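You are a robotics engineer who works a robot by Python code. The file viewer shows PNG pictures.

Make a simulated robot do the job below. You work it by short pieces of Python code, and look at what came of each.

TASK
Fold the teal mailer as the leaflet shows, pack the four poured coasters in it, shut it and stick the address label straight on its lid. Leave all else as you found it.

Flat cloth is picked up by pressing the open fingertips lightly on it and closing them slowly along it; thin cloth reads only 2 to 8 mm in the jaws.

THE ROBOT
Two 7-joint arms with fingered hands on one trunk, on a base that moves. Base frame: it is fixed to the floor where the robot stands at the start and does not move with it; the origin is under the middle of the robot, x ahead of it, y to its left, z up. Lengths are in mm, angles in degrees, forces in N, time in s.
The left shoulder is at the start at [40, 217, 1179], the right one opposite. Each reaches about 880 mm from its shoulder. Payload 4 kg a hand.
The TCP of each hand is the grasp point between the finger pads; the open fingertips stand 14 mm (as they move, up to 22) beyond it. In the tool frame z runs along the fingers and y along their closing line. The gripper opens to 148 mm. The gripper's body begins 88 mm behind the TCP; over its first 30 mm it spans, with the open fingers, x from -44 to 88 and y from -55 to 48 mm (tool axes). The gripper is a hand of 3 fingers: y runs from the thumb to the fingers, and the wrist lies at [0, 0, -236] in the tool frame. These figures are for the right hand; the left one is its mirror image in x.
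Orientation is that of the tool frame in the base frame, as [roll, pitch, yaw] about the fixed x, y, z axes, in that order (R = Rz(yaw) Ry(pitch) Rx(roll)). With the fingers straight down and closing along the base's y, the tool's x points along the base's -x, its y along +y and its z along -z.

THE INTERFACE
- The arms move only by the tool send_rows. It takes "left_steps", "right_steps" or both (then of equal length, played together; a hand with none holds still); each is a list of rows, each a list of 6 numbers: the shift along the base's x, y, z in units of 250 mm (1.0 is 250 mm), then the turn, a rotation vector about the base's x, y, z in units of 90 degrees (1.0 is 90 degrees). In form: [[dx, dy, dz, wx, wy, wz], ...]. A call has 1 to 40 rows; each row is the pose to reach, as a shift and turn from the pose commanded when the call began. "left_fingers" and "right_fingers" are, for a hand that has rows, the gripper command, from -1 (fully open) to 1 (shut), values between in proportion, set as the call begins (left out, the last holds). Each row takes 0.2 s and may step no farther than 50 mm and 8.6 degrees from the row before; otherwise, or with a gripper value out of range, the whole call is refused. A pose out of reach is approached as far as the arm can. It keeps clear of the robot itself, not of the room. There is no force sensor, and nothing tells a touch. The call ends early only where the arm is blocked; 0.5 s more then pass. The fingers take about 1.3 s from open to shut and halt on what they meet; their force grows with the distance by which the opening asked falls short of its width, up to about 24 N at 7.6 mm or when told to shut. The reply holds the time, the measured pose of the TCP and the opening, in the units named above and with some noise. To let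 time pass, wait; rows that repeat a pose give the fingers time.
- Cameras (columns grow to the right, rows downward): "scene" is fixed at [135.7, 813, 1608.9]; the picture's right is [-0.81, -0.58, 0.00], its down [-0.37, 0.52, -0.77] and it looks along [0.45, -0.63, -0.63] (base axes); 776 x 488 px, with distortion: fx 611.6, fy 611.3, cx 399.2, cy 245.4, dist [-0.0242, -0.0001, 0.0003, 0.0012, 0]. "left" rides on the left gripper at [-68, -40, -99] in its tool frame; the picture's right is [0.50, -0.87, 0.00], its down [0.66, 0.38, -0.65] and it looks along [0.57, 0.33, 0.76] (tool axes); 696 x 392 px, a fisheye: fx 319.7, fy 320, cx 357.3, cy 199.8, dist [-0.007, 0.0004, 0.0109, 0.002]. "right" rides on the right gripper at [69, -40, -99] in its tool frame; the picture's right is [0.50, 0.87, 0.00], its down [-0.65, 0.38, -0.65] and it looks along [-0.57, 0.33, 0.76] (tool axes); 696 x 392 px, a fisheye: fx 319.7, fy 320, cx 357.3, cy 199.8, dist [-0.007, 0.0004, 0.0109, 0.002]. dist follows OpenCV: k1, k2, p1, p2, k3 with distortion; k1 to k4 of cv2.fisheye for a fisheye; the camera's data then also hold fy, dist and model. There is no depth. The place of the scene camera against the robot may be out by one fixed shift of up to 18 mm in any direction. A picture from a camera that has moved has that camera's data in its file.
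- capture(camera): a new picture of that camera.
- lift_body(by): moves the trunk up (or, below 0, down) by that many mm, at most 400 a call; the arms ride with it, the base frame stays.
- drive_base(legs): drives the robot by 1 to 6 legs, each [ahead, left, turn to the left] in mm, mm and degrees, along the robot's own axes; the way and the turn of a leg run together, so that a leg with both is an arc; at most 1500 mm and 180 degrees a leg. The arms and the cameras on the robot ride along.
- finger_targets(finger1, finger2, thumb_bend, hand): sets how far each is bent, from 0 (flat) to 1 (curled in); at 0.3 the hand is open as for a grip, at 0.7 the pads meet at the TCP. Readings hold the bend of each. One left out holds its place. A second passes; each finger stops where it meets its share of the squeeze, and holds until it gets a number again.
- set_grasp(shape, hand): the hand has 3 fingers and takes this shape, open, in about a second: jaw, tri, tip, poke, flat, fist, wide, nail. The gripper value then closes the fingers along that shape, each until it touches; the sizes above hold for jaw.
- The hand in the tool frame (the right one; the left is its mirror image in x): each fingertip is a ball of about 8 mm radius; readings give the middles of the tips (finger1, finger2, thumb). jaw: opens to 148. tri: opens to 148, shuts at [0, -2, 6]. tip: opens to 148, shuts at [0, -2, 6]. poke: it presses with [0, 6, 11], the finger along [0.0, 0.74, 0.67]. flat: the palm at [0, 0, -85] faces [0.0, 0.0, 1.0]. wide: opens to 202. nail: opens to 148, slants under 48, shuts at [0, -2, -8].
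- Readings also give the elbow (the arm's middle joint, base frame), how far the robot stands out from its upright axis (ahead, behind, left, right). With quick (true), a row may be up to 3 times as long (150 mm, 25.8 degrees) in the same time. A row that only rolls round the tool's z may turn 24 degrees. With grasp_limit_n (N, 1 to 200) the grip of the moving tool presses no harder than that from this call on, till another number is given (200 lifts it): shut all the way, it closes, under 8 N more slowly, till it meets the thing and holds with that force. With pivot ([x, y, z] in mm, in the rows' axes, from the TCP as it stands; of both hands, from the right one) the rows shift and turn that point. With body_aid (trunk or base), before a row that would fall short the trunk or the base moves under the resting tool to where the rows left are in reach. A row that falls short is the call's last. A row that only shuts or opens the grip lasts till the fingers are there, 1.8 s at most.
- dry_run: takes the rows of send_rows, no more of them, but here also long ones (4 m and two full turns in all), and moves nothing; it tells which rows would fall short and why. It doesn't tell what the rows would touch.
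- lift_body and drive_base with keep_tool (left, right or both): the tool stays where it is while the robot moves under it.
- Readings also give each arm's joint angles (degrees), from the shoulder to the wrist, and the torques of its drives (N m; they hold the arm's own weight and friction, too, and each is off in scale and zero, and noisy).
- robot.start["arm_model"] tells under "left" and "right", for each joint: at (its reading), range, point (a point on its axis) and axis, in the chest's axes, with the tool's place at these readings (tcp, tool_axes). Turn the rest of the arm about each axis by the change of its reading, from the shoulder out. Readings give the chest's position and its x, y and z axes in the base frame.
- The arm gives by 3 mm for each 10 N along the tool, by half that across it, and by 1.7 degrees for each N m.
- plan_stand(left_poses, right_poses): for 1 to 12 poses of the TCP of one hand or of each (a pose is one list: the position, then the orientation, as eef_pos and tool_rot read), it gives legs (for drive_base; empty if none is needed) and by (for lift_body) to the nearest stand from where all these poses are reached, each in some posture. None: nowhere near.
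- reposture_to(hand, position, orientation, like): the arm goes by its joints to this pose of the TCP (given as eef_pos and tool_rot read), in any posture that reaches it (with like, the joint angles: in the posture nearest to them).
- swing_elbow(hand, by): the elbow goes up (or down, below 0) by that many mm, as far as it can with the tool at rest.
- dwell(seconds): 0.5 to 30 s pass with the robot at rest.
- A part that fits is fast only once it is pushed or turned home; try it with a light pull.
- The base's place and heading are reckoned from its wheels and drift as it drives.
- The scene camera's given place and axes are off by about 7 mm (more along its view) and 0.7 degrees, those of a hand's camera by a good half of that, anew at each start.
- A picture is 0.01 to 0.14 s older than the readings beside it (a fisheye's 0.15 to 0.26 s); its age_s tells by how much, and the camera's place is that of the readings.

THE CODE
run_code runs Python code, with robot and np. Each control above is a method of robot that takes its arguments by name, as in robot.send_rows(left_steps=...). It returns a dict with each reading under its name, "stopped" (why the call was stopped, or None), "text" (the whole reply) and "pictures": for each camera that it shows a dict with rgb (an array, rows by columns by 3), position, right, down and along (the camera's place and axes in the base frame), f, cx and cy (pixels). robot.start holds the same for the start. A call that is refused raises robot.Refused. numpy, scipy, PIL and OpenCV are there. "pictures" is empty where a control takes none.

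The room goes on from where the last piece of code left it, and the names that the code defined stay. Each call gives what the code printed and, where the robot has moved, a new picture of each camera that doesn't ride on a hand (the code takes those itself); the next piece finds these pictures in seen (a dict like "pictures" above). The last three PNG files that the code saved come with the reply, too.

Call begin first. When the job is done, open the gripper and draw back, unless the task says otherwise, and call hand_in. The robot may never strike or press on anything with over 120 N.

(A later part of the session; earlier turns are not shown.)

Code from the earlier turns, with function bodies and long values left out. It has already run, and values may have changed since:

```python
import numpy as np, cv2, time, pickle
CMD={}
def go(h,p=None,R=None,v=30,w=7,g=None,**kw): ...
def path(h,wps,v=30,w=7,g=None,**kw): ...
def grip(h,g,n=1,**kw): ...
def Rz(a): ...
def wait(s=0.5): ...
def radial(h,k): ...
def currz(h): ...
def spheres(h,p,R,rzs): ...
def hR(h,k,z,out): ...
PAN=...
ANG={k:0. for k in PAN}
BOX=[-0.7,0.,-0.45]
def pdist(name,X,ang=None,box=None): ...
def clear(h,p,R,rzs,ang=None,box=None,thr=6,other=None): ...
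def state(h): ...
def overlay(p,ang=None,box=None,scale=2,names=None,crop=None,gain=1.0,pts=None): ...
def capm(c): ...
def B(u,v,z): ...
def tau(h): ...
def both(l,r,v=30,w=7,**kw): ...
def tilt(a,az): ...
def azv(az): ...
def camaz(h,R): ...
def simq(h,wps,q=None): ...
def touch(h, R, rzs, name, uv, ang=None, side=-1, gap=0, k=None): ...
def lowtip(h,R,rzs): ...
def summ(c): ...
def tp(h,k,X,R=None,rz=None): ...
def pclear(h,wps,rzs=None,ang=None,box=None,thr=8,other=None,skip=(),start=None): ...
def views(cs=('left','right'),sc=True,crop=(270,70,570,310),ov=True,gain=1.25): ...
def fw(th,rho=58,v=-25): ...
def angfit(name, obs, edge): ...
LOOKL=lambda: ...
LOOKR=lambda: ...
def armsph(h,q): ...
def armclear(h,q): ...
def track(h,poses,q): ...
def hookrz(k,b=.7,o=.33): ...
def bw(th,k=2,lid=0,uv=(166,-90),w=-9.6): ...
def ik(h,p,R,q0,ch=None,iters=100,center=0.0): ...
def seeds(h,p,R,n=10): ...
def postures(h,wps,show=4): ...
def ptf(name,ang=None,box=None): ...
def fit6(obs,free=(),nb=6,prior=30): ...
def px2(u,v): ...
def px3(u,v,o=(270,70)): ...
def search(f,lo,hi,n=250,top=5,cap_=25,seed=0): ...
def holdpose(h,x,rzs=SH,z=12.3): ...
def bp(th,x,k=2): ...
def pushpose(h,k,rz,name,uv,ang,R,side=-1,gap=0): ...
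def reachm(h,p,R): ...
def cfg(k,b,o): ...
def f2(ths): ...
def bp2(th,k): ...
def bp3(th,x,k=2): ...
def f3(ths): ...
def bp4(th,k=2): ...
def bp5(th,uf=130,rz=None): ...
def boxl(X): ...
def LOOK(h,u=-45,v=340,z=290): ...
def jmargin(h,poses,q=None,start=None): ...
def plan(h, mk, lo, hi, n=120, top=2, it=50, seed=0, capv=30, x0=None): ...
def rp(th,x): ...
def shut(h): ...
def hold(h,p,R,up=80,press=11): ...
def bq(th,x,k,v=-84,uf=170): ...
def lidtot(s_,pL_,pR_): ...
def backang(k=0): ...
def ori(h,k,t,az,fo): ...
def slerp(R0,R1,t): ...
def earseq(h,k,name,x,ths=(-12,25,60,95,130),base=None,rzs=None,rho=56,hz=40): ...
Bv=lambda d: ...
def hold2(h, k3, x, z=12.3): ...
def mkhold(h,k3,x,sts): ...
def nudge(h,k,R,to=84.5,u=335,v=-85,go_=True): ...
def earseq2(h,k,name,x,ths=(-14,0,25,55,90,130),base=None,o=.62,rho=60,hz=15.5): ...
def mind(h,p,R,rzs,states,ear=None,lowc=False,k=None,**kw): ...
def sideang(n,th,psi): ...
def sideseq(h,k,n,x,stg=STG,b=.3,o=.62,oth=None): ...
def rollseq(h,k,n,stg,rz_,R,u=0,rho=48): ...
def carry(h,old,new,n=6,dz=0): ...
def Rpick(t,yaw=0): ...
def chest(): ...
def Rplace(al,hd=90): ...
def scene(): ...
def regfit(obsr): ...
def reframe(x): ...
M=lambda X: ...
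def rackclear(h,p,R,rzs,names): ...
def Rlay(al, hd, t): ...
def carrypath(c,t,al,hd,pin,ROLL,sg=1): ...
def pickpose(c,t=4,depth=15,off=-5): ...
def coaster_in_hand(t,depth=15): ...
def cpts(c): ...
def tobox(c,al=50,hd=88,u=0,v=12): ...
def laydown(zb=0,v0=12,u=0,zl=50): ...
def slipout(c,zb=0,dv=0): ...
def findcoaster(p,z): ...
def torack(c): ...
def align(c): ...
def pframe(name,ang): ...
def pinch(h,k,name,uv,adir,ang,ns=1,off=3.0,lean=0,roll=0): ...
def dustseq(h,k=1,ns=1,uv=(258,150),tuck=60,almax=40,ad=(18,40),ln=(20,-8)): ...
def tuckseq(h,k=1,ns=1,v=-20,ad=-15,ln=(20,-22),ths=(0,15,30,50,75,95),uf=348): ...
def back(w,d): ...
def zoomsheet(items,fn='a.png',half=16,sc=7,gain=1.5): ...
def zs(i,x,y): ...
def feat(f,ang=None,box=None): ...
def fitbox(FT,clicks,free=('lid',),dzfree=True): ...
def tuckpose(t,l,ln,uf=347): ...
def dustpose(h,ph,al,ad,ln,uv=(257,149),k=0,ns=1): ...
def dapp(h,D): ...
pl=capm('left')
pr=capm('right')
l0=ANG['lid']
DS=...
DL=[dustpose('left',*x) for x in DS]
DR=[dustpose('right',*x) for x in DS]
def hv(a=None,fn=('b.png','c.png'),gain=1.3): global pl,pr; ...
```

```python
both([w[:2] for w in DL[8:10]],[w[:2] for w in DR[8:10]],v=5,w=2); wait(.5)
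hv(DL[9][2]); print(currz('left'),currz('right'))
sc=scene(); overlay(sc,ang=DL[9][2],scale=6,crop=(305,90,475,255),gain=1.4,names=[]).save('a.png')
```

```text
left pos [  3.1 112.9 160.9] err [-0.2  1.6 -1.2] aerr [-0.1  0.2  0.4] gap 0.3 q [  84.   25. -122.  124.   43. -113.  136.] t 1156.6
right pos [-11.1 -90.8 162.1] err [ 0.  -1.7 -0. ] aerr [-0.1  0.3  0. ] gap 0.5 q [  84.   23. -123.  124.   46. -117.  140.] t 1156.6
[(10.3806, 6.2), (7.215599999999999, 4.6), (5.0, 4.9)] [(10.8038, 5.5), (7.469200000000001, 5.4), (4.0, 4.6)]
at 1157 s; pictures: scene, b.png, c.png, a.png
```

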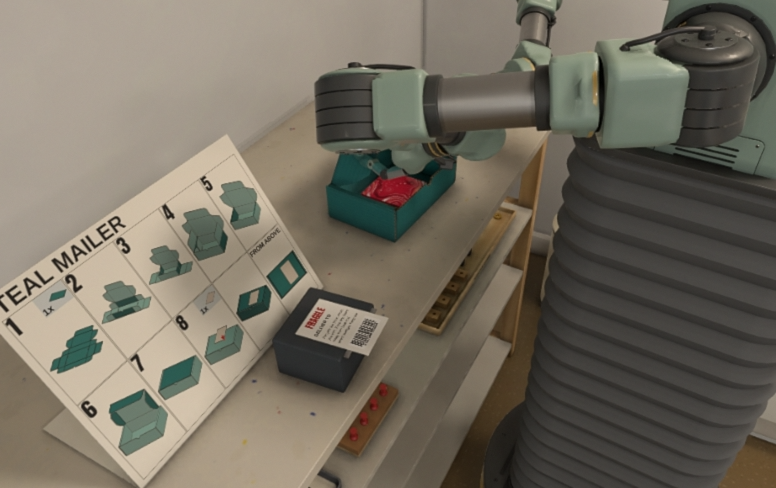

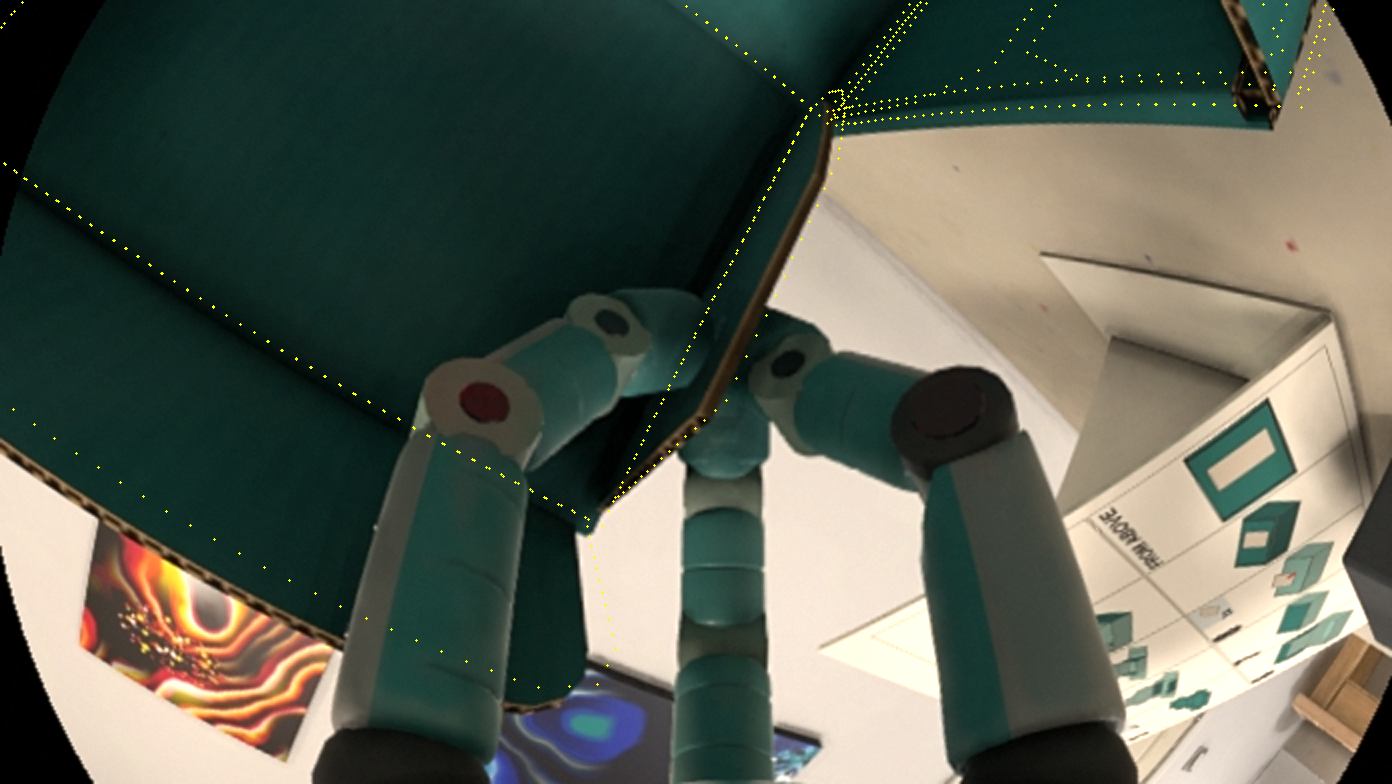

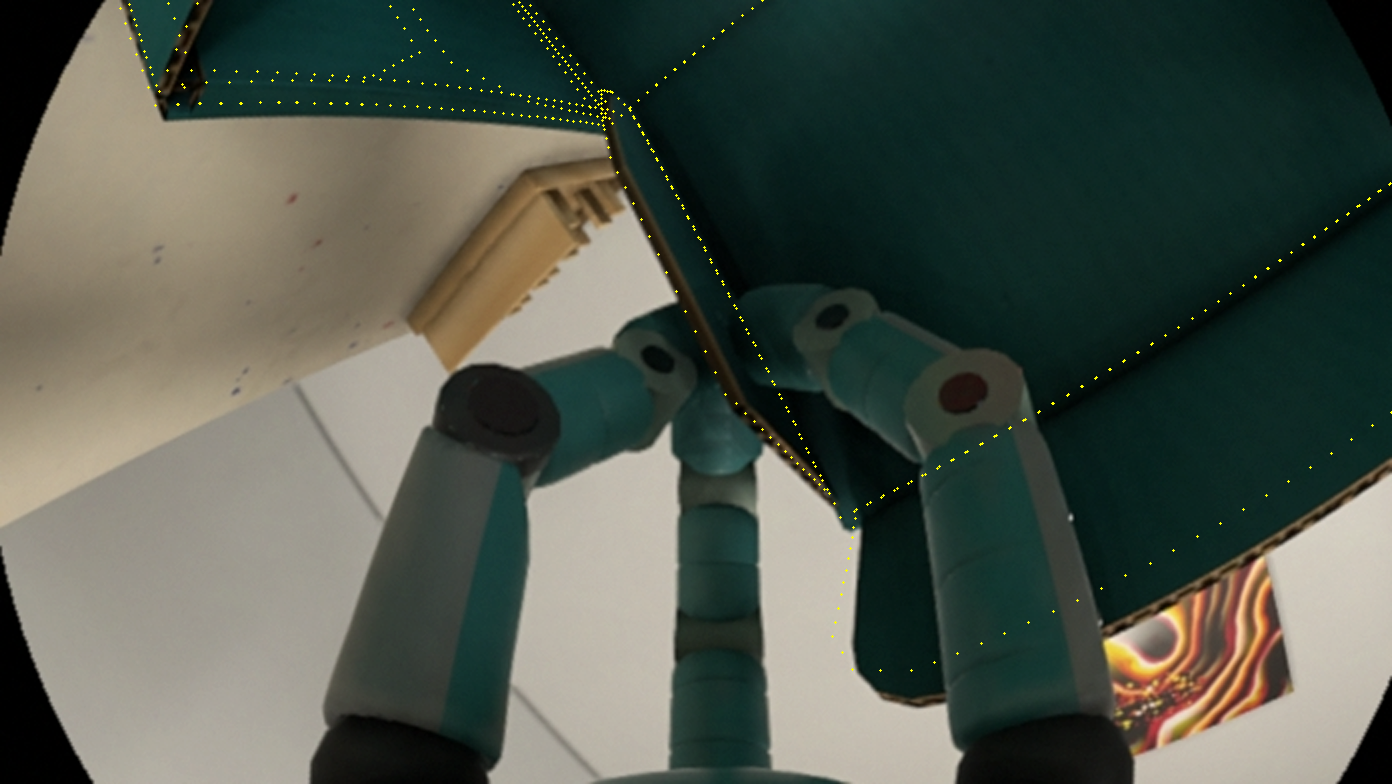

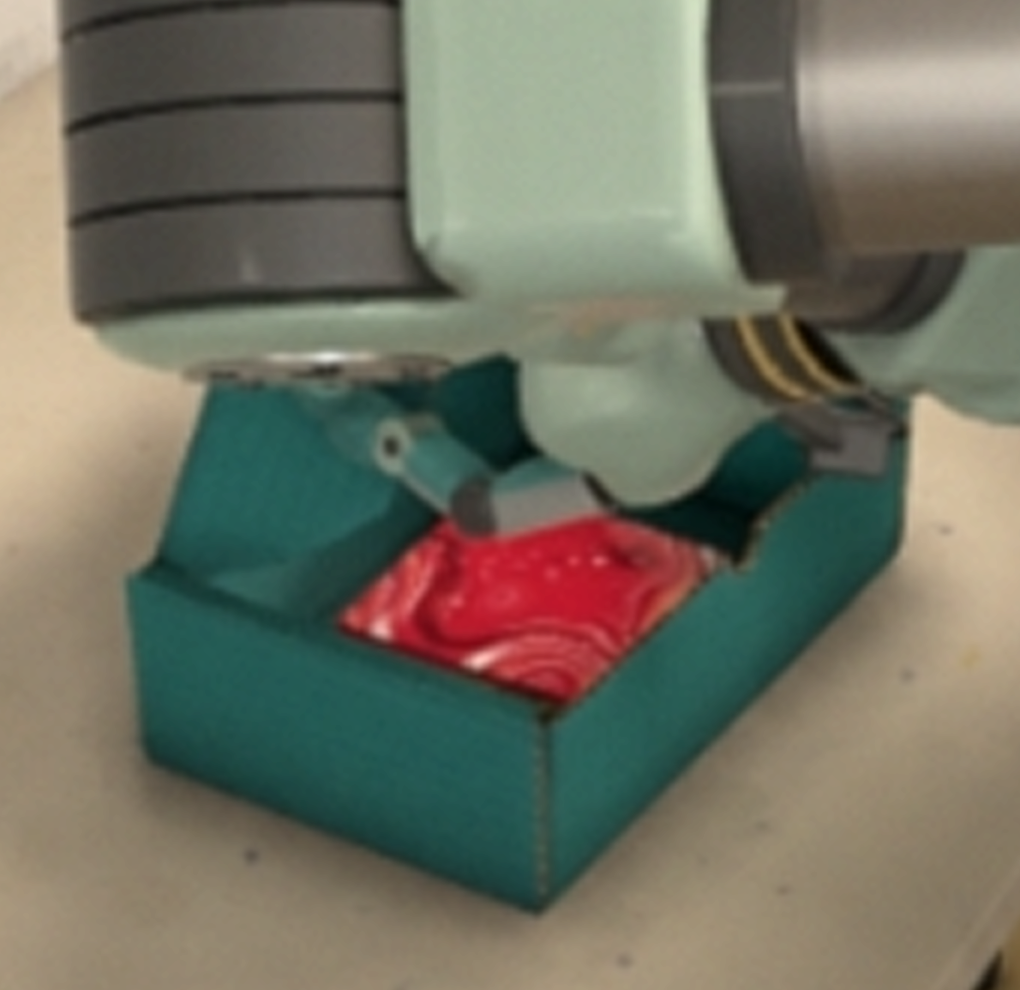

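```python
DS2=[(101,34,38,-6),(98,44,35,-5)]
DL2=[dustpose('left',*x) for x in DS2]; DR2=[dustpose('right',*x) for x in DS2]
both([w[:2] for w in DL2],[w[:2] for w in DR2],v=5,w=2); wait(.5)
hv(DL2[-1][2],gain=1.8); print(currz('left'),currz('right'))
sc=scene(); overlay(sc,ang=DL2[-1][2],scale=6,crop=(305,90,475,255),gain=1.4,names=[]).save('a.png')
```

```text
left pos [-21.6 116.9 129.4] err [-0.4  0.1  0.8] aerr [-0.1  0.  -0. ] gap 0.3 q [  67.   26. -123.  119.   20. -125.  137.] t 1159.6
right pos [-37.  -91.9 128.9] err [-0.9 -0.9  0.3] aerr [-0.1  0.  -0.1] gap 0.5 q [  66.   25. -122.  119.   24. -130.  140.] t 1159.6
[(10.3806, 6.2), (7.215599999999999, 4.6), (5.0, 4.9)] [(10.8038, 5.5), (7.469200000000001, 5.4), (4.0, 4.6)]
at 1160 s; pictures: scene, b.png, c.png, a.png
```

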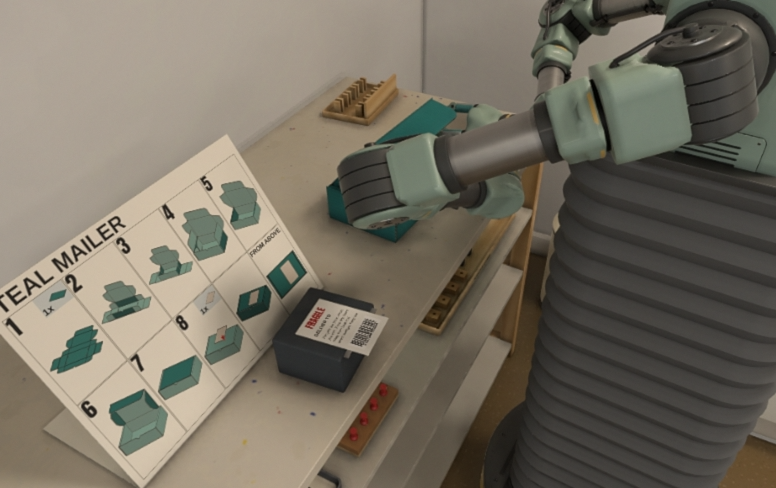

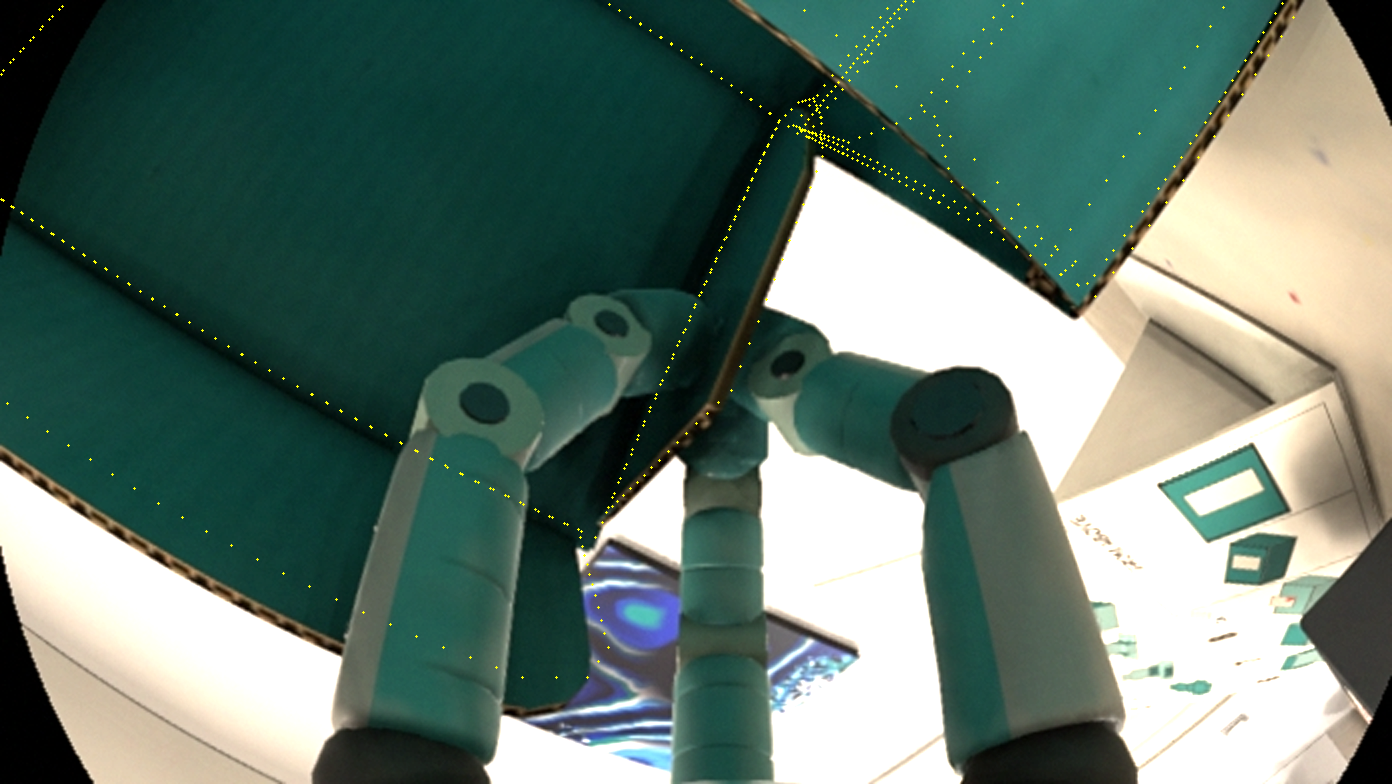

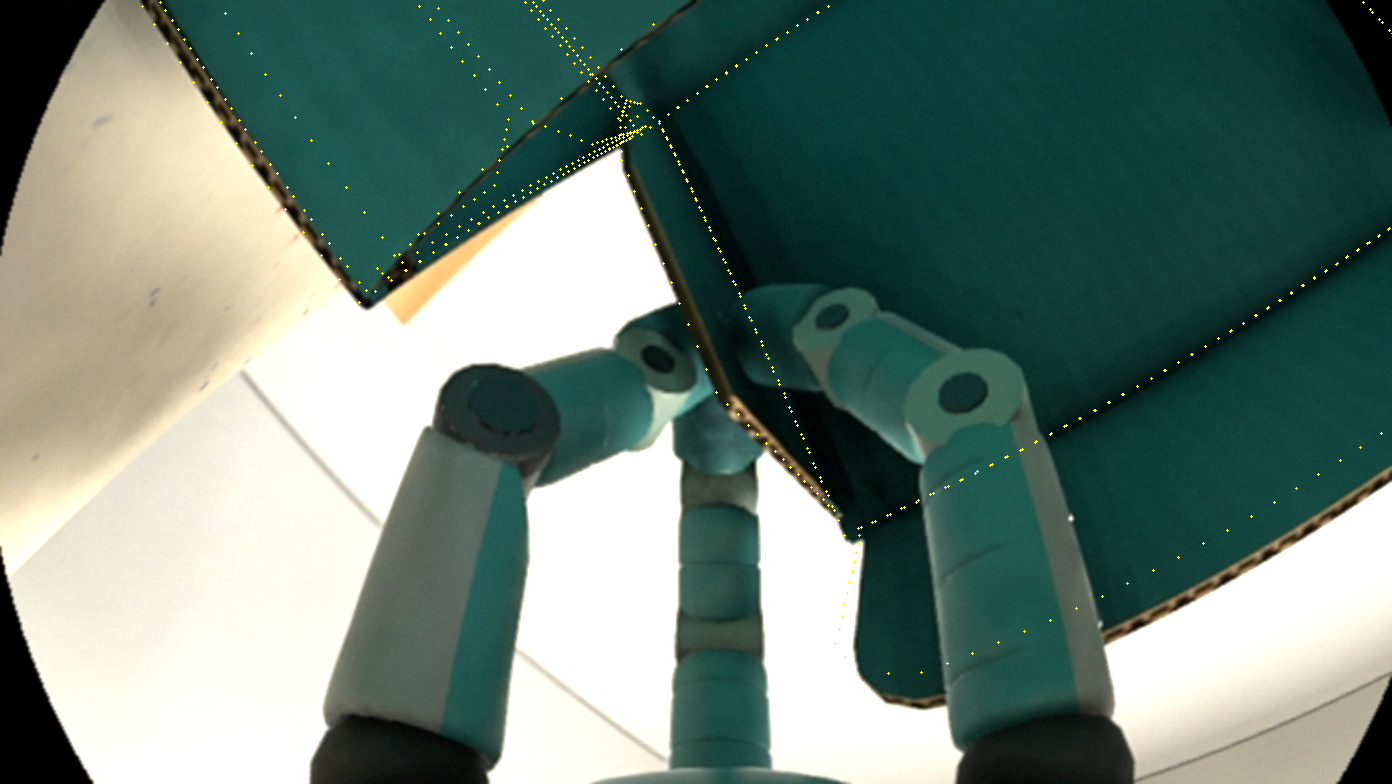

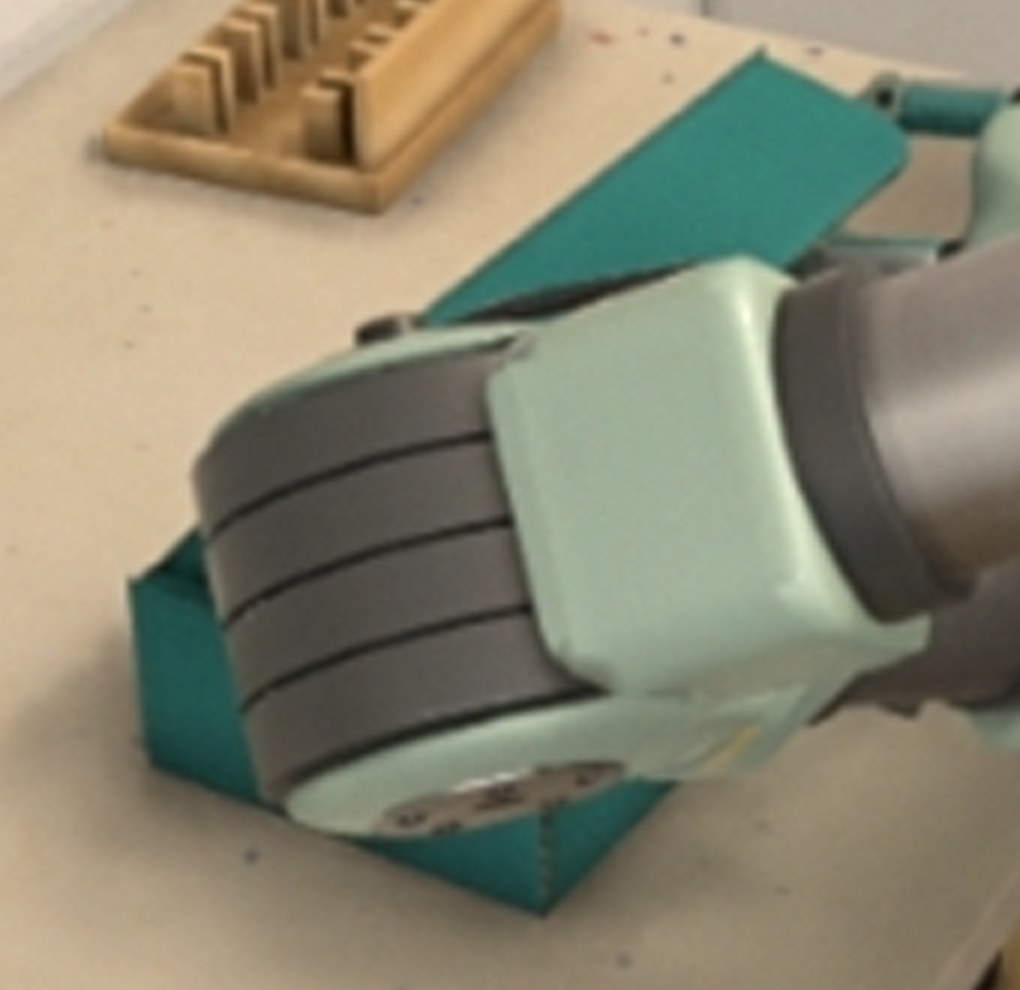

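```python
ANG.update(lid=44,dustL=90,dustR=90)
PAN['tuck']=('lid',(299.5,0),(0,-1,0),[(u+1.5,v) for u,v in PAN['tuck'][3]]); PAN['lid']=('back',(150,0),(0,-1,0),[(150,-107),(299.5,-107),(299.5,107),(150,107)])
UT=299.5
def cradle(h,al,th,beta,s=30,r=45,v=0,gap=0):
    # two tips (finger1, thumb) on the tuck's outer face, s from its crease; finger2 toward the lid; beta = lean of the hand toward the robot
    a=dict(ANG,lid=al,tuck=th); o,F=pframe('tuck',a); P=o+(UT+s)*F[0]+v*F[1]-(9.5+gap)*F[2]
    z=Bv([np.sin(np.radians(beta)),0,-np.cos(np.radians(beta))]); out=Bv([np.cos(np.radians(beta)),0,np.sin(np.radians(beta))])
    R=hR(h,1,z,out); return P+out*r/2-6*z,R,a
CR=[(44,66,5),(46,78,3),(50,92,2),(55,108,1),(62,108,8),(68,107,14),(74,104,19)]
rz=[(45,6)]*3
for x in CR:
    p,R,a=cradle('right',*x); o,F=pframe('tuck',a); tip=boxl(o+(UT+68)*F[0])
    print(x,boxl(p).round(0),'tip',tip.round(1),summ(clear('right',p,R,rz,ang=a,thr=15)))
pR,RR=CMD['right']
C0=cradle('right',*CR[0],gap=25)
Wr=[back((pR,RR),75),(B(-135,-125,190),slerp(RR,C0[1],.3)),(B(-110,-90,250),slerp(RR,C0[1],.7)),(C0[0]+[-10,0,15],C0[1]),C0[:2]]
print(pclear('right',Wr,[(25,6)]*3,thr=25,other=state('left')),simq('right',Wr+[cradle('right',*x)[:2] for x in CR]))
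def stoppose(x,r=30,z=58,v=15,gap=0):
    # two tips behind the back wall
    R=ori('left',1,x[0],x[1],x[2]); T=np.array([R.apply(radial('left',j)*r+[0,0,6]) for j in range(3)]); TL=np.array([Rz(-BOX[2]).apply(t) for t in T])
    j=TL[:,0].argmin(); p=B(76.3+2+9.5+gap,v,z)-T[j]; return p,R
import inspect
print(tilt(30,90),azv(90))
```

```text
(44, 66, 5) [-31.   0. 195.] tip [-85.8  -0.  166. ] {'tuck': (0.5, 'f2_tip')}
(46, 78, 3) [-33.   0. 183.] tip [-82.6   0.  147.5] {'lid': (14.3, 'f1_tip'), 'tuck': (0.4, 'f2_tip')}
(50, 92, 2) [-37.   0. 166.] tip [-75.9   0.  123.9] {'lid': (7.4, 'f1_tip'), 'tuck': (0.4, 'f2_tip')}
(55, 108, 1) [-37.   0. 147.] tip [-62.7   0.  101.6] {'lid': (0.9, 'f1_tip'), 'tuck': (0.4, 'f0_tip')}
(62, 108, 8) [-45.   0. 132.] tip [-64.7   0.   84.2] {'lid': (0.9, 'f1_tip'), 'tuck': (0.4, 'f0_tip')}
(68, 107, 14) [-50.  -0. 119.] tip [-66.   -0.   69.3] {'lid': (0.9, 'f1_tip'), 'tuck': (0.4, 'f0_tip')}
(74, 104, 19) [-56.   0. 106.] tip [-68.1   0.   54.3] {'front': (9.7, 'f2_tip'), 'lid': (0.0, 'f1_tip'), 'tuck': (0.4, 'f2_tip')}
{'front': (12.4, 'f2_1'), 'lid': (20.0, 'f1_tip'), 'tuck': (7.3, 'f0_0'), 'feR': (13.8, 'f2_1'), 'sideR': (11.2, 'f2_1'), 'stripR': (11.2, 'f2_1'), 'inR': (13.8, 'f2_1'), 'dustR': (-0.6, 'f2_tip')} end [  57.   12.  -72.  103.   87. -128.   64.    0.] min [  25. -148.   57.] max [ 143.  124. -128.  140.   39.]
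[ 0.   0.5 -0.9] [0. 1. 0.]
at 1160 s; pictures: none, as the robot has not moved
```

```python
DLr=dustpose('left',92,44,35,-3); DRr=dustpose('right',92,44,35,-3)
def wayout(h,D,Rend):
    s=1 if h=='left' else -1; p,R=D[:2]; p1=back((p,R),38)[0]+Bv([0,3*s,0])
    return [(p1,R),(p1+Bv([0,35*s,3]),R),(p1+Bv([12,75*s,10]),slerp(R,Rend,.3)),(B(-35,185*s,185),slerp(R,Rend,.65))]
C0=cradle('right',*CR[0],gap=25)
Wr=wayout('right',DRr,C0[1])+[(B(-40,-150,240),slerp(DRr[1],C0[1],.9)),(C0[0]+[0,0,20],C0[1]),C0[:2]]
print(pclear('right',Wr[1:],[(25,6)]*3,thr=25,other=state('left'),start=Wr[0]),simq('right',[DRr[:2]]+Wr+[cradle('right',*x)[:2] for x in CR]))
Cm=cradle('right',*CR[0]); Ce=cradle('right',*CR[-1])
def stoppose(x,r=12,z=56,v=25,gap=0):
    R=ori('left',0,x[0],x[1],x[2]); T=np.array([R.apply(radial('left',j)*r+[0,0,6]) for j in range(3)]); TL=np.array([Rz(-BOX[2]).apply(t) for t in T])
    j=TL[:,0].argmin(); return B(76.3+2+9.5+gap,v,z)-T[j],R
for t,az in ((45,90),(45,100),(50,110),(35,110),(55,100)):
  for fo in (60,120,180,240,300):
    p,R=stoppose((t,az,fo))
    c1=summ(clear('left',p,R,[(9,6)]*3,ang=Cm[2],thr=20,other=('right',Cm[0],Cm[1],rz)))
    print(t,az,fo,c1,round(reachm('left',p,R)))
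```

```text
{'tuck': (11.3, 'f0_1'), 'dustR': (10.6, 'f0_tip'), 'lid': (20.0, 'f1_tip')} end [ 111.   -8. -146.  103.   86.  -41.   69.    0.] min [  21. -137.   22.] max [135. 139. -38. 138.   0.]
45 90 60 {'back': (-7.5, 'f1_2'), 'lid': (-9.9, 'f1_0')} 745
45 90 120 {'back': (-8.4, 'f0_2'), 'lid': (-8.1, 'f1_0'), 'dustR': (18.3, 'palm')} 746
45 90 180 {'back': (-7.5, 'f0_2'), 'lid': (-10.9, 'f0_0'), 'other': (1.7, 'cam')} 744
45 90 240 {'back': (-9.8, 'f0_1'), 'lid': (-21.2, 'cam'), 'other': (16.4, 'cam')} 735
45 90 300 {'back': (-10.8, 'cam'), 'lid': (-16.9, 'cam'), 'beR': (-13.0, 'cam'), 'sideR': (-12.1, 'cam'), 'stripR': (-16.1, 'cam'), 'inR': (-16.1, 'cam'), 'dustR': (-19.4, 'cam')} 743
45 100 60 {'back': (-8.5, 'f1_2'), 'lid': (-10.2, 'f1_1')} 768
45 100 120 {'back': (-5.5, 'f0_2'), 'lid': (-5.5, 'f0_2')} 768
45 100 180 {'back': (-8.3, 'f0_2'), 'lid': (-9.7, 'f0_1'), 'other': (13.6, 'cam')} 767
45 100 240 {'back': (-10.4, 'f0_1'), 'lid': (-8.8, 'f0_0'), 'other': (12.8, 'cam')} 759
45 100 300 {'back': (-12.9, 'cam'), 'lid': (-17.4, 'cam'), 'beR': (-9.9, 'cam'), 'sideR': (-9.4, 'cam'), 'stripR': (-11.8, 'cam'), 'inR': (-11.8, 'cam'), 'dustR': (-17.4, 'cam')} 767
50 110 60 {'back': (-8.9, 'f1_1'), 'lid': (-9.1, 'f1_1')} 804
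50 110 120 {'back': (-3.0, 'f1_1'), 'lid': (-1.6, 'f1_0')} 792
50 110 180 {'back': (-10.3, 'f0_1'), 'lid': (-9.7, 'f0_1')} 802
50 110 240 {'back': (-8.8, 'f0_1'), 'lid': (-8.7, 'f0_1')} 796
50 110 300 {'back': (-14.5, 'cam'), 'lid': (-13.5, 'cam'), 'beR': (-12.4, 'cam'), 'sideR': (-10.7, 'cam'), 'stripR': (-9.2, 'cam'), 'inR': (-9.2, 'cam'), 'dustR': (-13.3, 'cam')} 802
35 110 60 {'back': (-9.3, 'f1_2'), 'lid': (-9.8, 'f1_1')} 759
35 110 120 {'back': (-5.4, 'f1_1'), 'lid': (-5.3, 'f1_1')} 748
35 110 180 {'back': (-9.5, 'f0_2'), 'lid': (-10.2, 'f0_1')} 758
35 110 240 {'back': (-7.5, 'f0_1'), 'lid': (-7.3, 'f0_1'), 'other': (-1.8, 'cam')} 750
35 110 300 {'back': (-9.5, 'f2_2'), 'lid': (-10.3, 'f2_1'), 'stripR': (18.3, 'cam'), 'inR': (18.3, 'cam'), 'dustR': (3.2, 'cam')} 758
55 100 60 {'back': (-9.3, 'f1_2'), 'lid': (-10.0, 'f1_1'), 'dustR': (19.6, 'palm')} 795
55 100 120 {'back': (-5.8, 'f0_2'), 'lid': (-5.6, 'f0_1'), 'beR': (19.5, 'palm'), 'dustR': (13.3, 'palm')} 795
55 100 180 {'back': (-8.7, 'f0_2'), 'lid': (-9.6, 'f0_0')} 794
55 100 240 {'back': (-9.8, 'f0_1'), 'lid': (-10.0, 'f0_0')} 787
55 100 300 {'back': (-16.8, 'cam'), 'lid': (-11.4, 'f2_0'), 'beR': (-16.4, 'cam'), 'sideR': (-14.5, 'cam'), 'stripR': (-3.5, 'cam'), 'inR': (-11.0, 'cam'), 'dustR': (-3.1, 'cam')} 792
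at 1160 s; pictures: none, as the robot has not moved
```

```python
from scipy.optimize import minimize
def stoppose(k,x,gap=0):
    # x: tilt, az, fo, bend, v, z
    R=ori('left',k,x[0],x[1],x[2]); rzs=[(x[3],6)]*3
    return B(76.3+2.3+9.5+gap,x[4],x[5])-R.apply(radial('left',k)*x[3]+[0,0,6]),R,rzs
oth=('right',Cm[0],Cm[1],rz); othe=('right',Ce[0],Ce[1],rz)
a30=dict(Cm[2],lid=40)
def sc_stop(k,x,ret=False):
    p,R,rzs=stoppose(k,x); X,r,nm=spheres('left',p,R,rzs); own=np.array([m in('f%d_tip'%k,) for m in nm]); near=np.array([m=='f%d_2'%k for m in nm])
    d=np.minimum(pdist('back',X,a30),pdist('lid',X,a30))-r-1.4
    d=np.where(own,99,np.where(near,d*8+6,d)); m=d.min(); wh=nm[d.argmin()]
    dt=(X[:,2]-r).min()-5
    X2,r2,_=spheres(*oth); do=(np.linalg.norm(X[:,None]-X2[None],axis=2)-r[:,None]-r2[None]).min()-15
    re=(625-reachm('left',p,R))*.5
    return (m,wh,dt,do,re) if ret else min(m,dt,do,re,15)
rng=np.random.default_rng(0); res=[]
lo=np.array([15,-120,0,12,10,45]); hi=np.array([70,-50,360,60,45,64])
for k in (0,1,2):
    xs=rng.uniform(lo,hi,(250,6)); s=np.array([sc_stop(k,x) for x in xs])
    for i in np.argsort(-s)[:2]:
        o=minimize(lambda x:-sc_stop(k,np.clip(x,lo,hi)),xs[i],method='Nelder-Mead',options=dict(maxfev=200,initial_simplex=np.vstack([xs[i],xs[i]+np.diag((hi-lo)*.08)])))
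        x=np.clip(o.x,lo,hi); print(k,x.round(0),sc_stop(k,x,True)); res.append((k,x))
```

```text
0 [ 68. -79. 336.  31.  45.  59.] (np.float64(4.064211071538535), 'palm', np.float64(4.061947899181824), np.float64(75.65725663984875), np.float64(4.7571787285346545))
0 [ 64. -93.  58.  57.  45.  45.] (np.float64(-2.5878156267275467), 'palm', np.float64(32.34015959981792), np.float64(33.76557125248246), np.float64(-2.3671424079211647))
1 [ 70. -76. 326.  27.  45.  62.] (np.float64(5.958583839388469), 'palm', np.float64(6.32219995547171), np.float64(80.10751851994847), np.float64(5.959399420378759))
1 [ 53. -68. 296.  31.  45.  49.] (np.float64(-3.569430257017254), 'f1_1', np.float64(-3.5639880207809043), np.float64(100.7208869701868), np.float64(17.064170167116686))
2 [ 52. -79. 288.  30.  45.  58.] (np.float64(3.238218608393558), 'f2_1', np.float64(5.879470030629584), np.float64(100.99633678131184), np.float64(3.2489166963779894))
2 [ 70. -57.  23.  35.  17.  51.] (np.float64(-7.90026734292201), 'f2_1', np.float64(-5.154922479213187), np.float64(50.52573303436297), np.float64(35.88834683936966))
at 1160 s; pictures: none, as the robot has not moved
```

```python
def sc_stop(k,x,ret=False):
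    p,R,rzs=stoppose(k,x); X,r,nm=spheres('left',p,R,rzs); own=np.array([m in('f%d_tip'%k,) for m in nm]); near=np.array([m=='f%d_2'%k for m in nm]); tipn=np.array([m.endswith('_tip') or m.endswith('_2') for m in nm])
    d=np.minimum(pdist('back',X,a30),pdist('lid',X,a30))-r-1.4
    d=np.where(own,99,np.where(tipn,d*5+8,d)); m=d.min(); wh=nm[d.argmin()]
    dt=(X[:,2]-r).min()-5
    X2,r2,_=spheres(*oth); do=(np.linalg.norm(X[:,None]-X2[None],axis=2)-r[:,None]-r2[None]).min()-15
    re=(625-reachm('left',p,R))*.5
    return (round(m,1),wh,round(dt),round(do),round(re)) if ret else min(m,dt,do,re,15)
lo=np.array([15,-120,0,9,10,66]); hi=np.array([62,-50,360,50,30,73]); res=[]
for k in (0,1,2):
    xs=rng.uniform(lo,hi,(250,6)); s=np.array([sc_stop(k,x) for x in xs])
    for i in np.argsort(-s)[:3]:
        o=minimize(lambda x:-sc_stop(k,np.clip(x,lo,hi)),xs[i],method='Nelder-Mead',options=dict(maxfev=200,initial_simplex=np.vstack([xs[i],xs[i]+np.diag((hi-lo)*.08)])))
        x=np.clip(o.x,lo,hi); p,R,rzs=stoppose(k,x)
        Wl=wayout('left',DLr,slerp(DLr[1],R,.7))+[(p+Bv([10,110,70]),R),(p+Bv([20,0,15]),R),(p,R)]
        print(len(res),k,x.round(0),sc_stop(k,x,True),simq('left',Wl)); res.append((k,x))
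```

```text
0 0 [ 29. -83. 102.  49.  20.  72.] (np.float64(-0.1), 'f0_2', 59, 8, 0) end [  89.    0. -146.   40. -163.  -54.  171.   25.] min [-163. -132.   85.] max [128.  21. -21. 171.  27.]
1 0 [ 19. -89.  70.  16.  12.  73.] (np.float64(-8.5), 'f1_1', 59, 2, -1) end [  60.  -21.   25.   39.   26. -115.  170.    0.] min [  17. -163.  126.] max [ 129.   66. -105.  171.    0.]
2 0 [  43. -105.  323.   42.   23.   73.] (np.float64(-8.9), 'f2_0', 23, 29, -9) end [ 71.   8. -94.  21. 161. -91.  56.   0.] min [  17. -132.   52.] max [134. 163. -40. 136.  12.]
3 1 [ 22. -83. 273.  50.  28.  70.] (np.float64(4.4), 'f0_0', 27, 69, 4) end [  88.    8. -140.   46.  -39.   53.   27.    0.] min [ -40. -132.   16.] max [130.  21.  63. 135.   0.]
4 1 [ 25. -78. 266.  50.  21.  73.] (np.float64(5.0), 'f1_2', 24, 66, 5) end [  84.   11. -127.   47.  -53.   53.   23.    0.] min [ -53. -132.   12.] max [129.  21.  63. 135.   0.]
5 1 [ 18. -99. 292.  36.  26.  70.] (np.float64(-8.1), 'f0_0', 38, 45, 0) end [  83.    7. -119.   40.  149.  -71.  -86.    0.] min [  -6. -132.  -90.] max [131. 153. -15. 135.   0.]
6 2 [ 24. -79. 268.  48.  26.  72.] (np.float64(5.1), 'f1_0', 27, 68, 5) end [ 66.  14. -71.  47. 107. -81. 135.   0.] min [  17. -132.  130.] max [132. 117. -81. 155.   0.]
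7 2 [ 55. -81. 286.  41.  30.  71.] (np.float64(-0.4), 'palm', 2, 91, 0) end [  77.   13. -144.   39. -135.  -60.   87.    0.] min [-135. -132.   87.] max [128.  21. -60. 135.   0.]
8 2 [ 52. -81. 282.  44.  29.  70.] (np.float64(-0.3), 'palm', 4, 88, 0) end [ 60.  19. -76.  40. 143. -65. 113.   0.] min [  17. -132.  112.] max [133. 150. -65. 148.   0.]
at 1160 s; pictures: none, as the robot has not moved
```

```python
KS,XS=res[6]
both([DLr[:2]],[DRr[:2]],v=3,w=2)
grip('right',.55,n=4)
path('right',Wr[:1],v=8); 
pr=capm('right'); overlay(pr,gain=1.6).save('a.png')
path('right',Wr[1:5],v=15,w=6); path('right',Wr[5:],g=0,v=15); wait(.5)
hv(gain=1.5)
```

```text
left pos [-21.  122.6 129.4] err [-0.   1.3  0.8] aerr [-0.3  0.  -0. ] gap 0.3 q [  69.   26. -126.  120.   19. -124.  134.] t 1161.1
right pos [-37.5 -96.3 128.5] err [-0.9 -0.8 -0.1] aerr [ 0.1  0.1 -0.3] gap 0.5 q [  68.   25. -125.  120.   24. -129.  136.] t 1161.1
right pos [-37.6 -96.3 128.4] err [-1.  -0.7 -0.2] aerr [ 0.1  0.1 -0.2] gap 34.2 q [  68.   25. -125.  120.   24. -129.  136.] t 1162.9
right pos [-74.4 -98.1 137.6] err [-0.6 -1.   0.5] aerr [ 0.1  0.2 -0.2] gap 34.2 q [  63.   28. -121.  127.   24. -137.  135.] t 1164.5
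right pos [ -50.  -137.4  239.2] err [-0.2 -1.4 -0.8] aerr [0.2 0.1 0.2] gap 34.2 q [ 116.   32. -123.  112.  112.  -71.   39.] t 1168.4
right pos [-36.3  14.1 219.3] err [1.2 0.6 0.8] aerr [-0.1 -0.  -0.1] gap 74.0 q [ 110.    8. -119.   92.  126.  -75.   39.] t 1172.5
at 1173 s; pictures: scene, a.png, b.png, c.png
```

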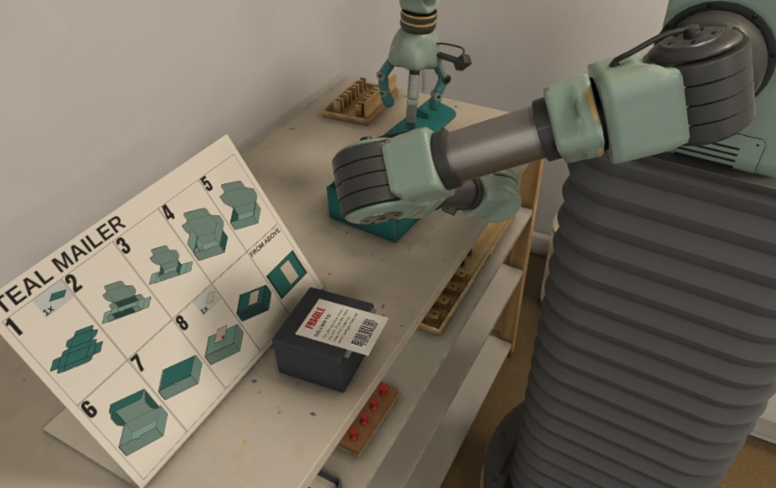

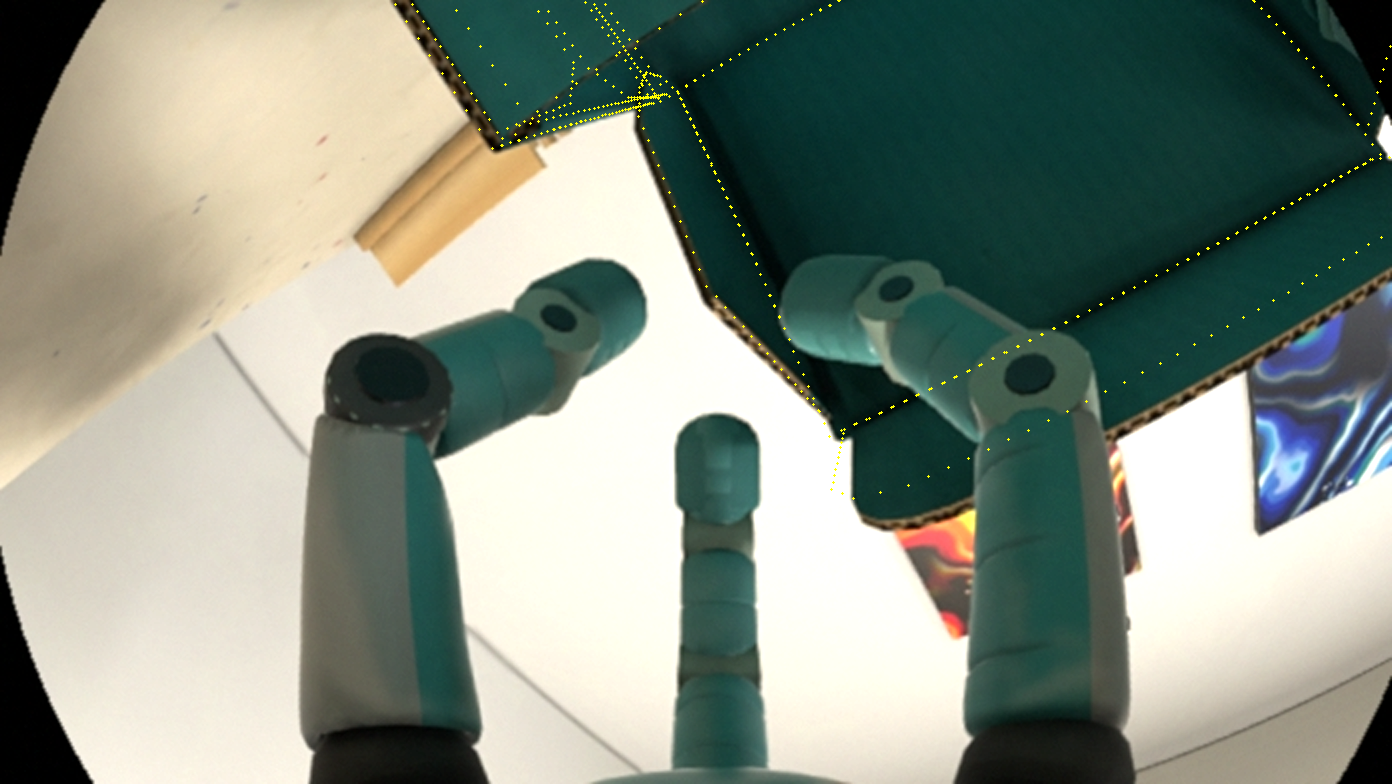

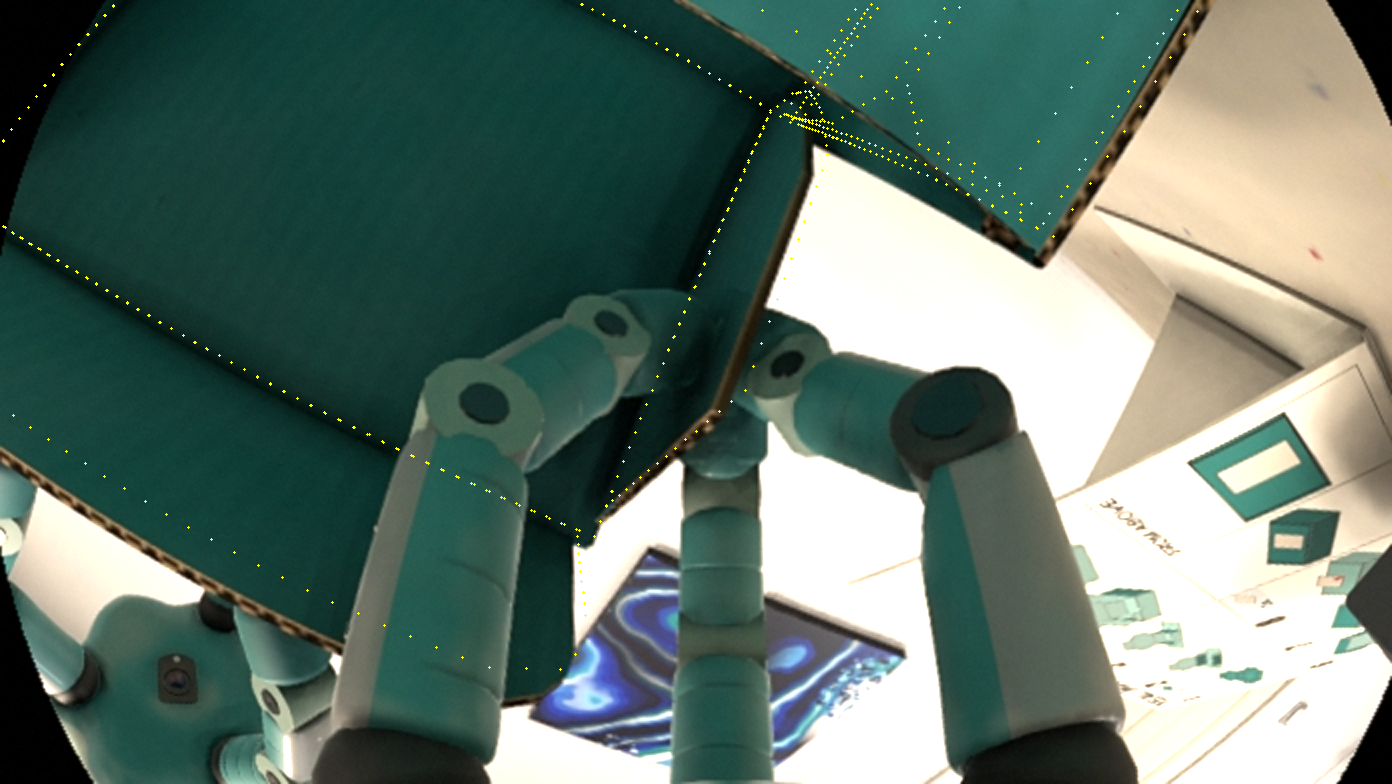

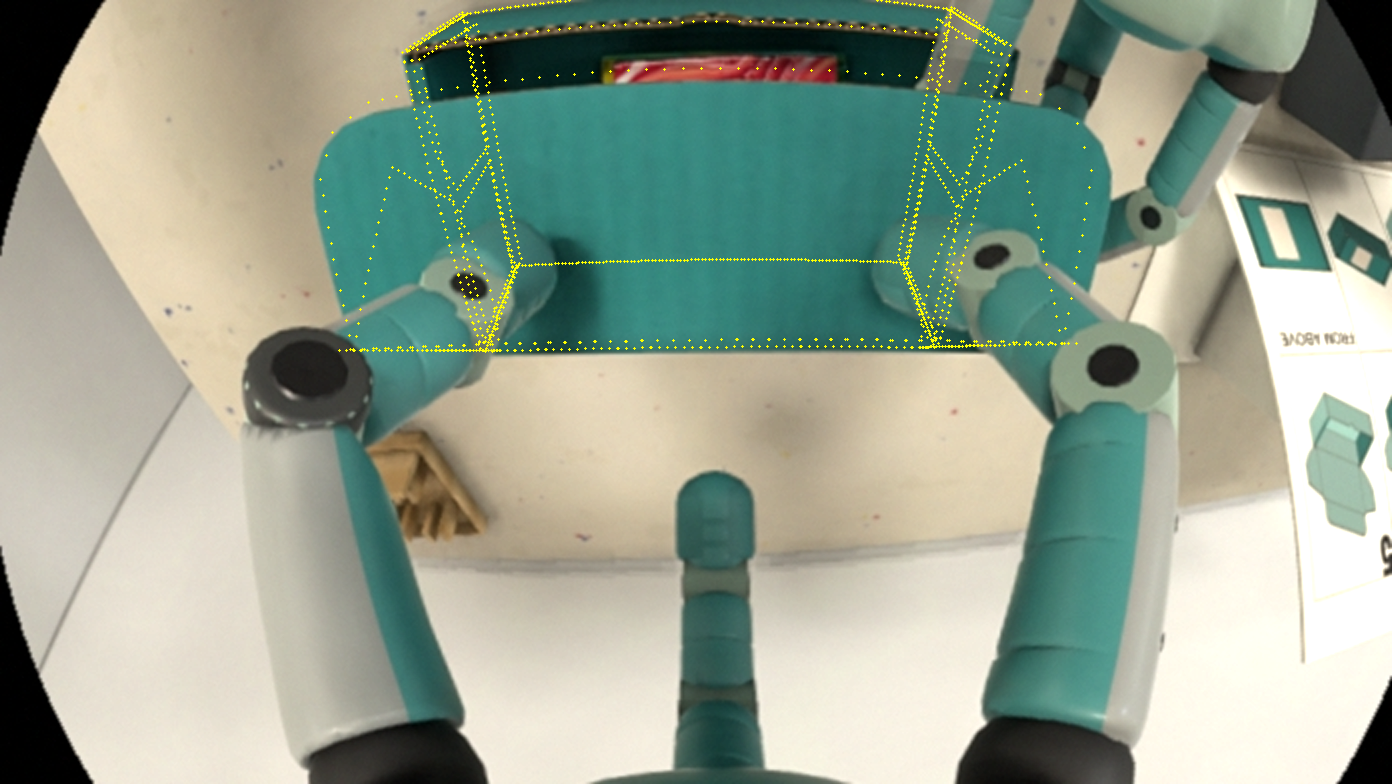

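```python
ANG['tuck']=62
Cm=cradle('right',44,62,6); go('right',*Cm[:2],v=6)
p,R,rzs=stoppose(KS,XS)
Wl=wayout('left',DLr,slerp(DLr[1],R,.7))+[(p+Bv([10,130,70]),R),(p+Bv([25,30,20]),R),(p+Bv([14,0,0]),R)]
print(pclear('left',Wl[1:4],[(25,6)]*3,thr=30,other=state('right'),start=Wl[0]),pclear('left',Wl[4:],rzs,thr=30,other=state('right'),start=Wl[3]),simq('left',Wl))
grip('left',.55,n=4)
path('left',Wl[:1],v=8); path('left',Wl[1:4],v=15,w=6); wait(.5)
hv(gain=1.4)
```

```text
right pos [-30.5  12.8 198.2] err [-0.6 -0.2  0.9] aerr [0.3 0.1 0. ] gap 74.5 q [ 107.    7. -119.   91.  122.  -74.   39.] t 1174.3
{'tuck': (11.9, 'f0_1'), 'dustL': (10.6, 'f0_tip'), 'other': (4.9, 'cam')} {'other': (-0.2, 'cam'), 'dustL': (-4.8, 'f1_1'), 'lid': (3.6, 'f1_0'), 'tuck': (29.7, 'f2_1'), 'leaflet': (-11.4, 'wrist'), 'back': (-4.6, 'f1_tip'), 'beL': (-9.0, 'f1_1'), 'sideL': (-9.5, 'f1_1'), 'stripL': (-9.5, 'f1_1'), 'inL': (-9.0, 'f1_1'), 'floor': (28.3, 'f1_tip')} end [ 68.  11. -70.  38. 109. -81. 129.   0.] min [  16. -131.  126.] max [132. 119. -81. 155.   0.]
left pos [-21.1 120.9 128. ] err [-0.  -0.4 -0.6] aerr [-0.2 -0.2 -0.1] gap 32.9 q [  69.   26. -126.  120.   19. -124.  134.] t 1176.5
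left pos [-58.4 128.  136.2] err [-0.7 -0.2 -0.9] aerr [-0.3 -0.1 -0. ] gap 32.9 q [  65.   29. -124.  127.   20. -132.  134.] t 1178.0
left pos [-21.9 197.9 183.7] err [-1.   0.1 -1.3] aerr [-0.2 -0.1 -0.1] gap 32.8 q [  72.   40.  -86.  128.   76. -122.  155.] t 1181.5
at 1182 s; pictures: scene, b.png, c.png
```

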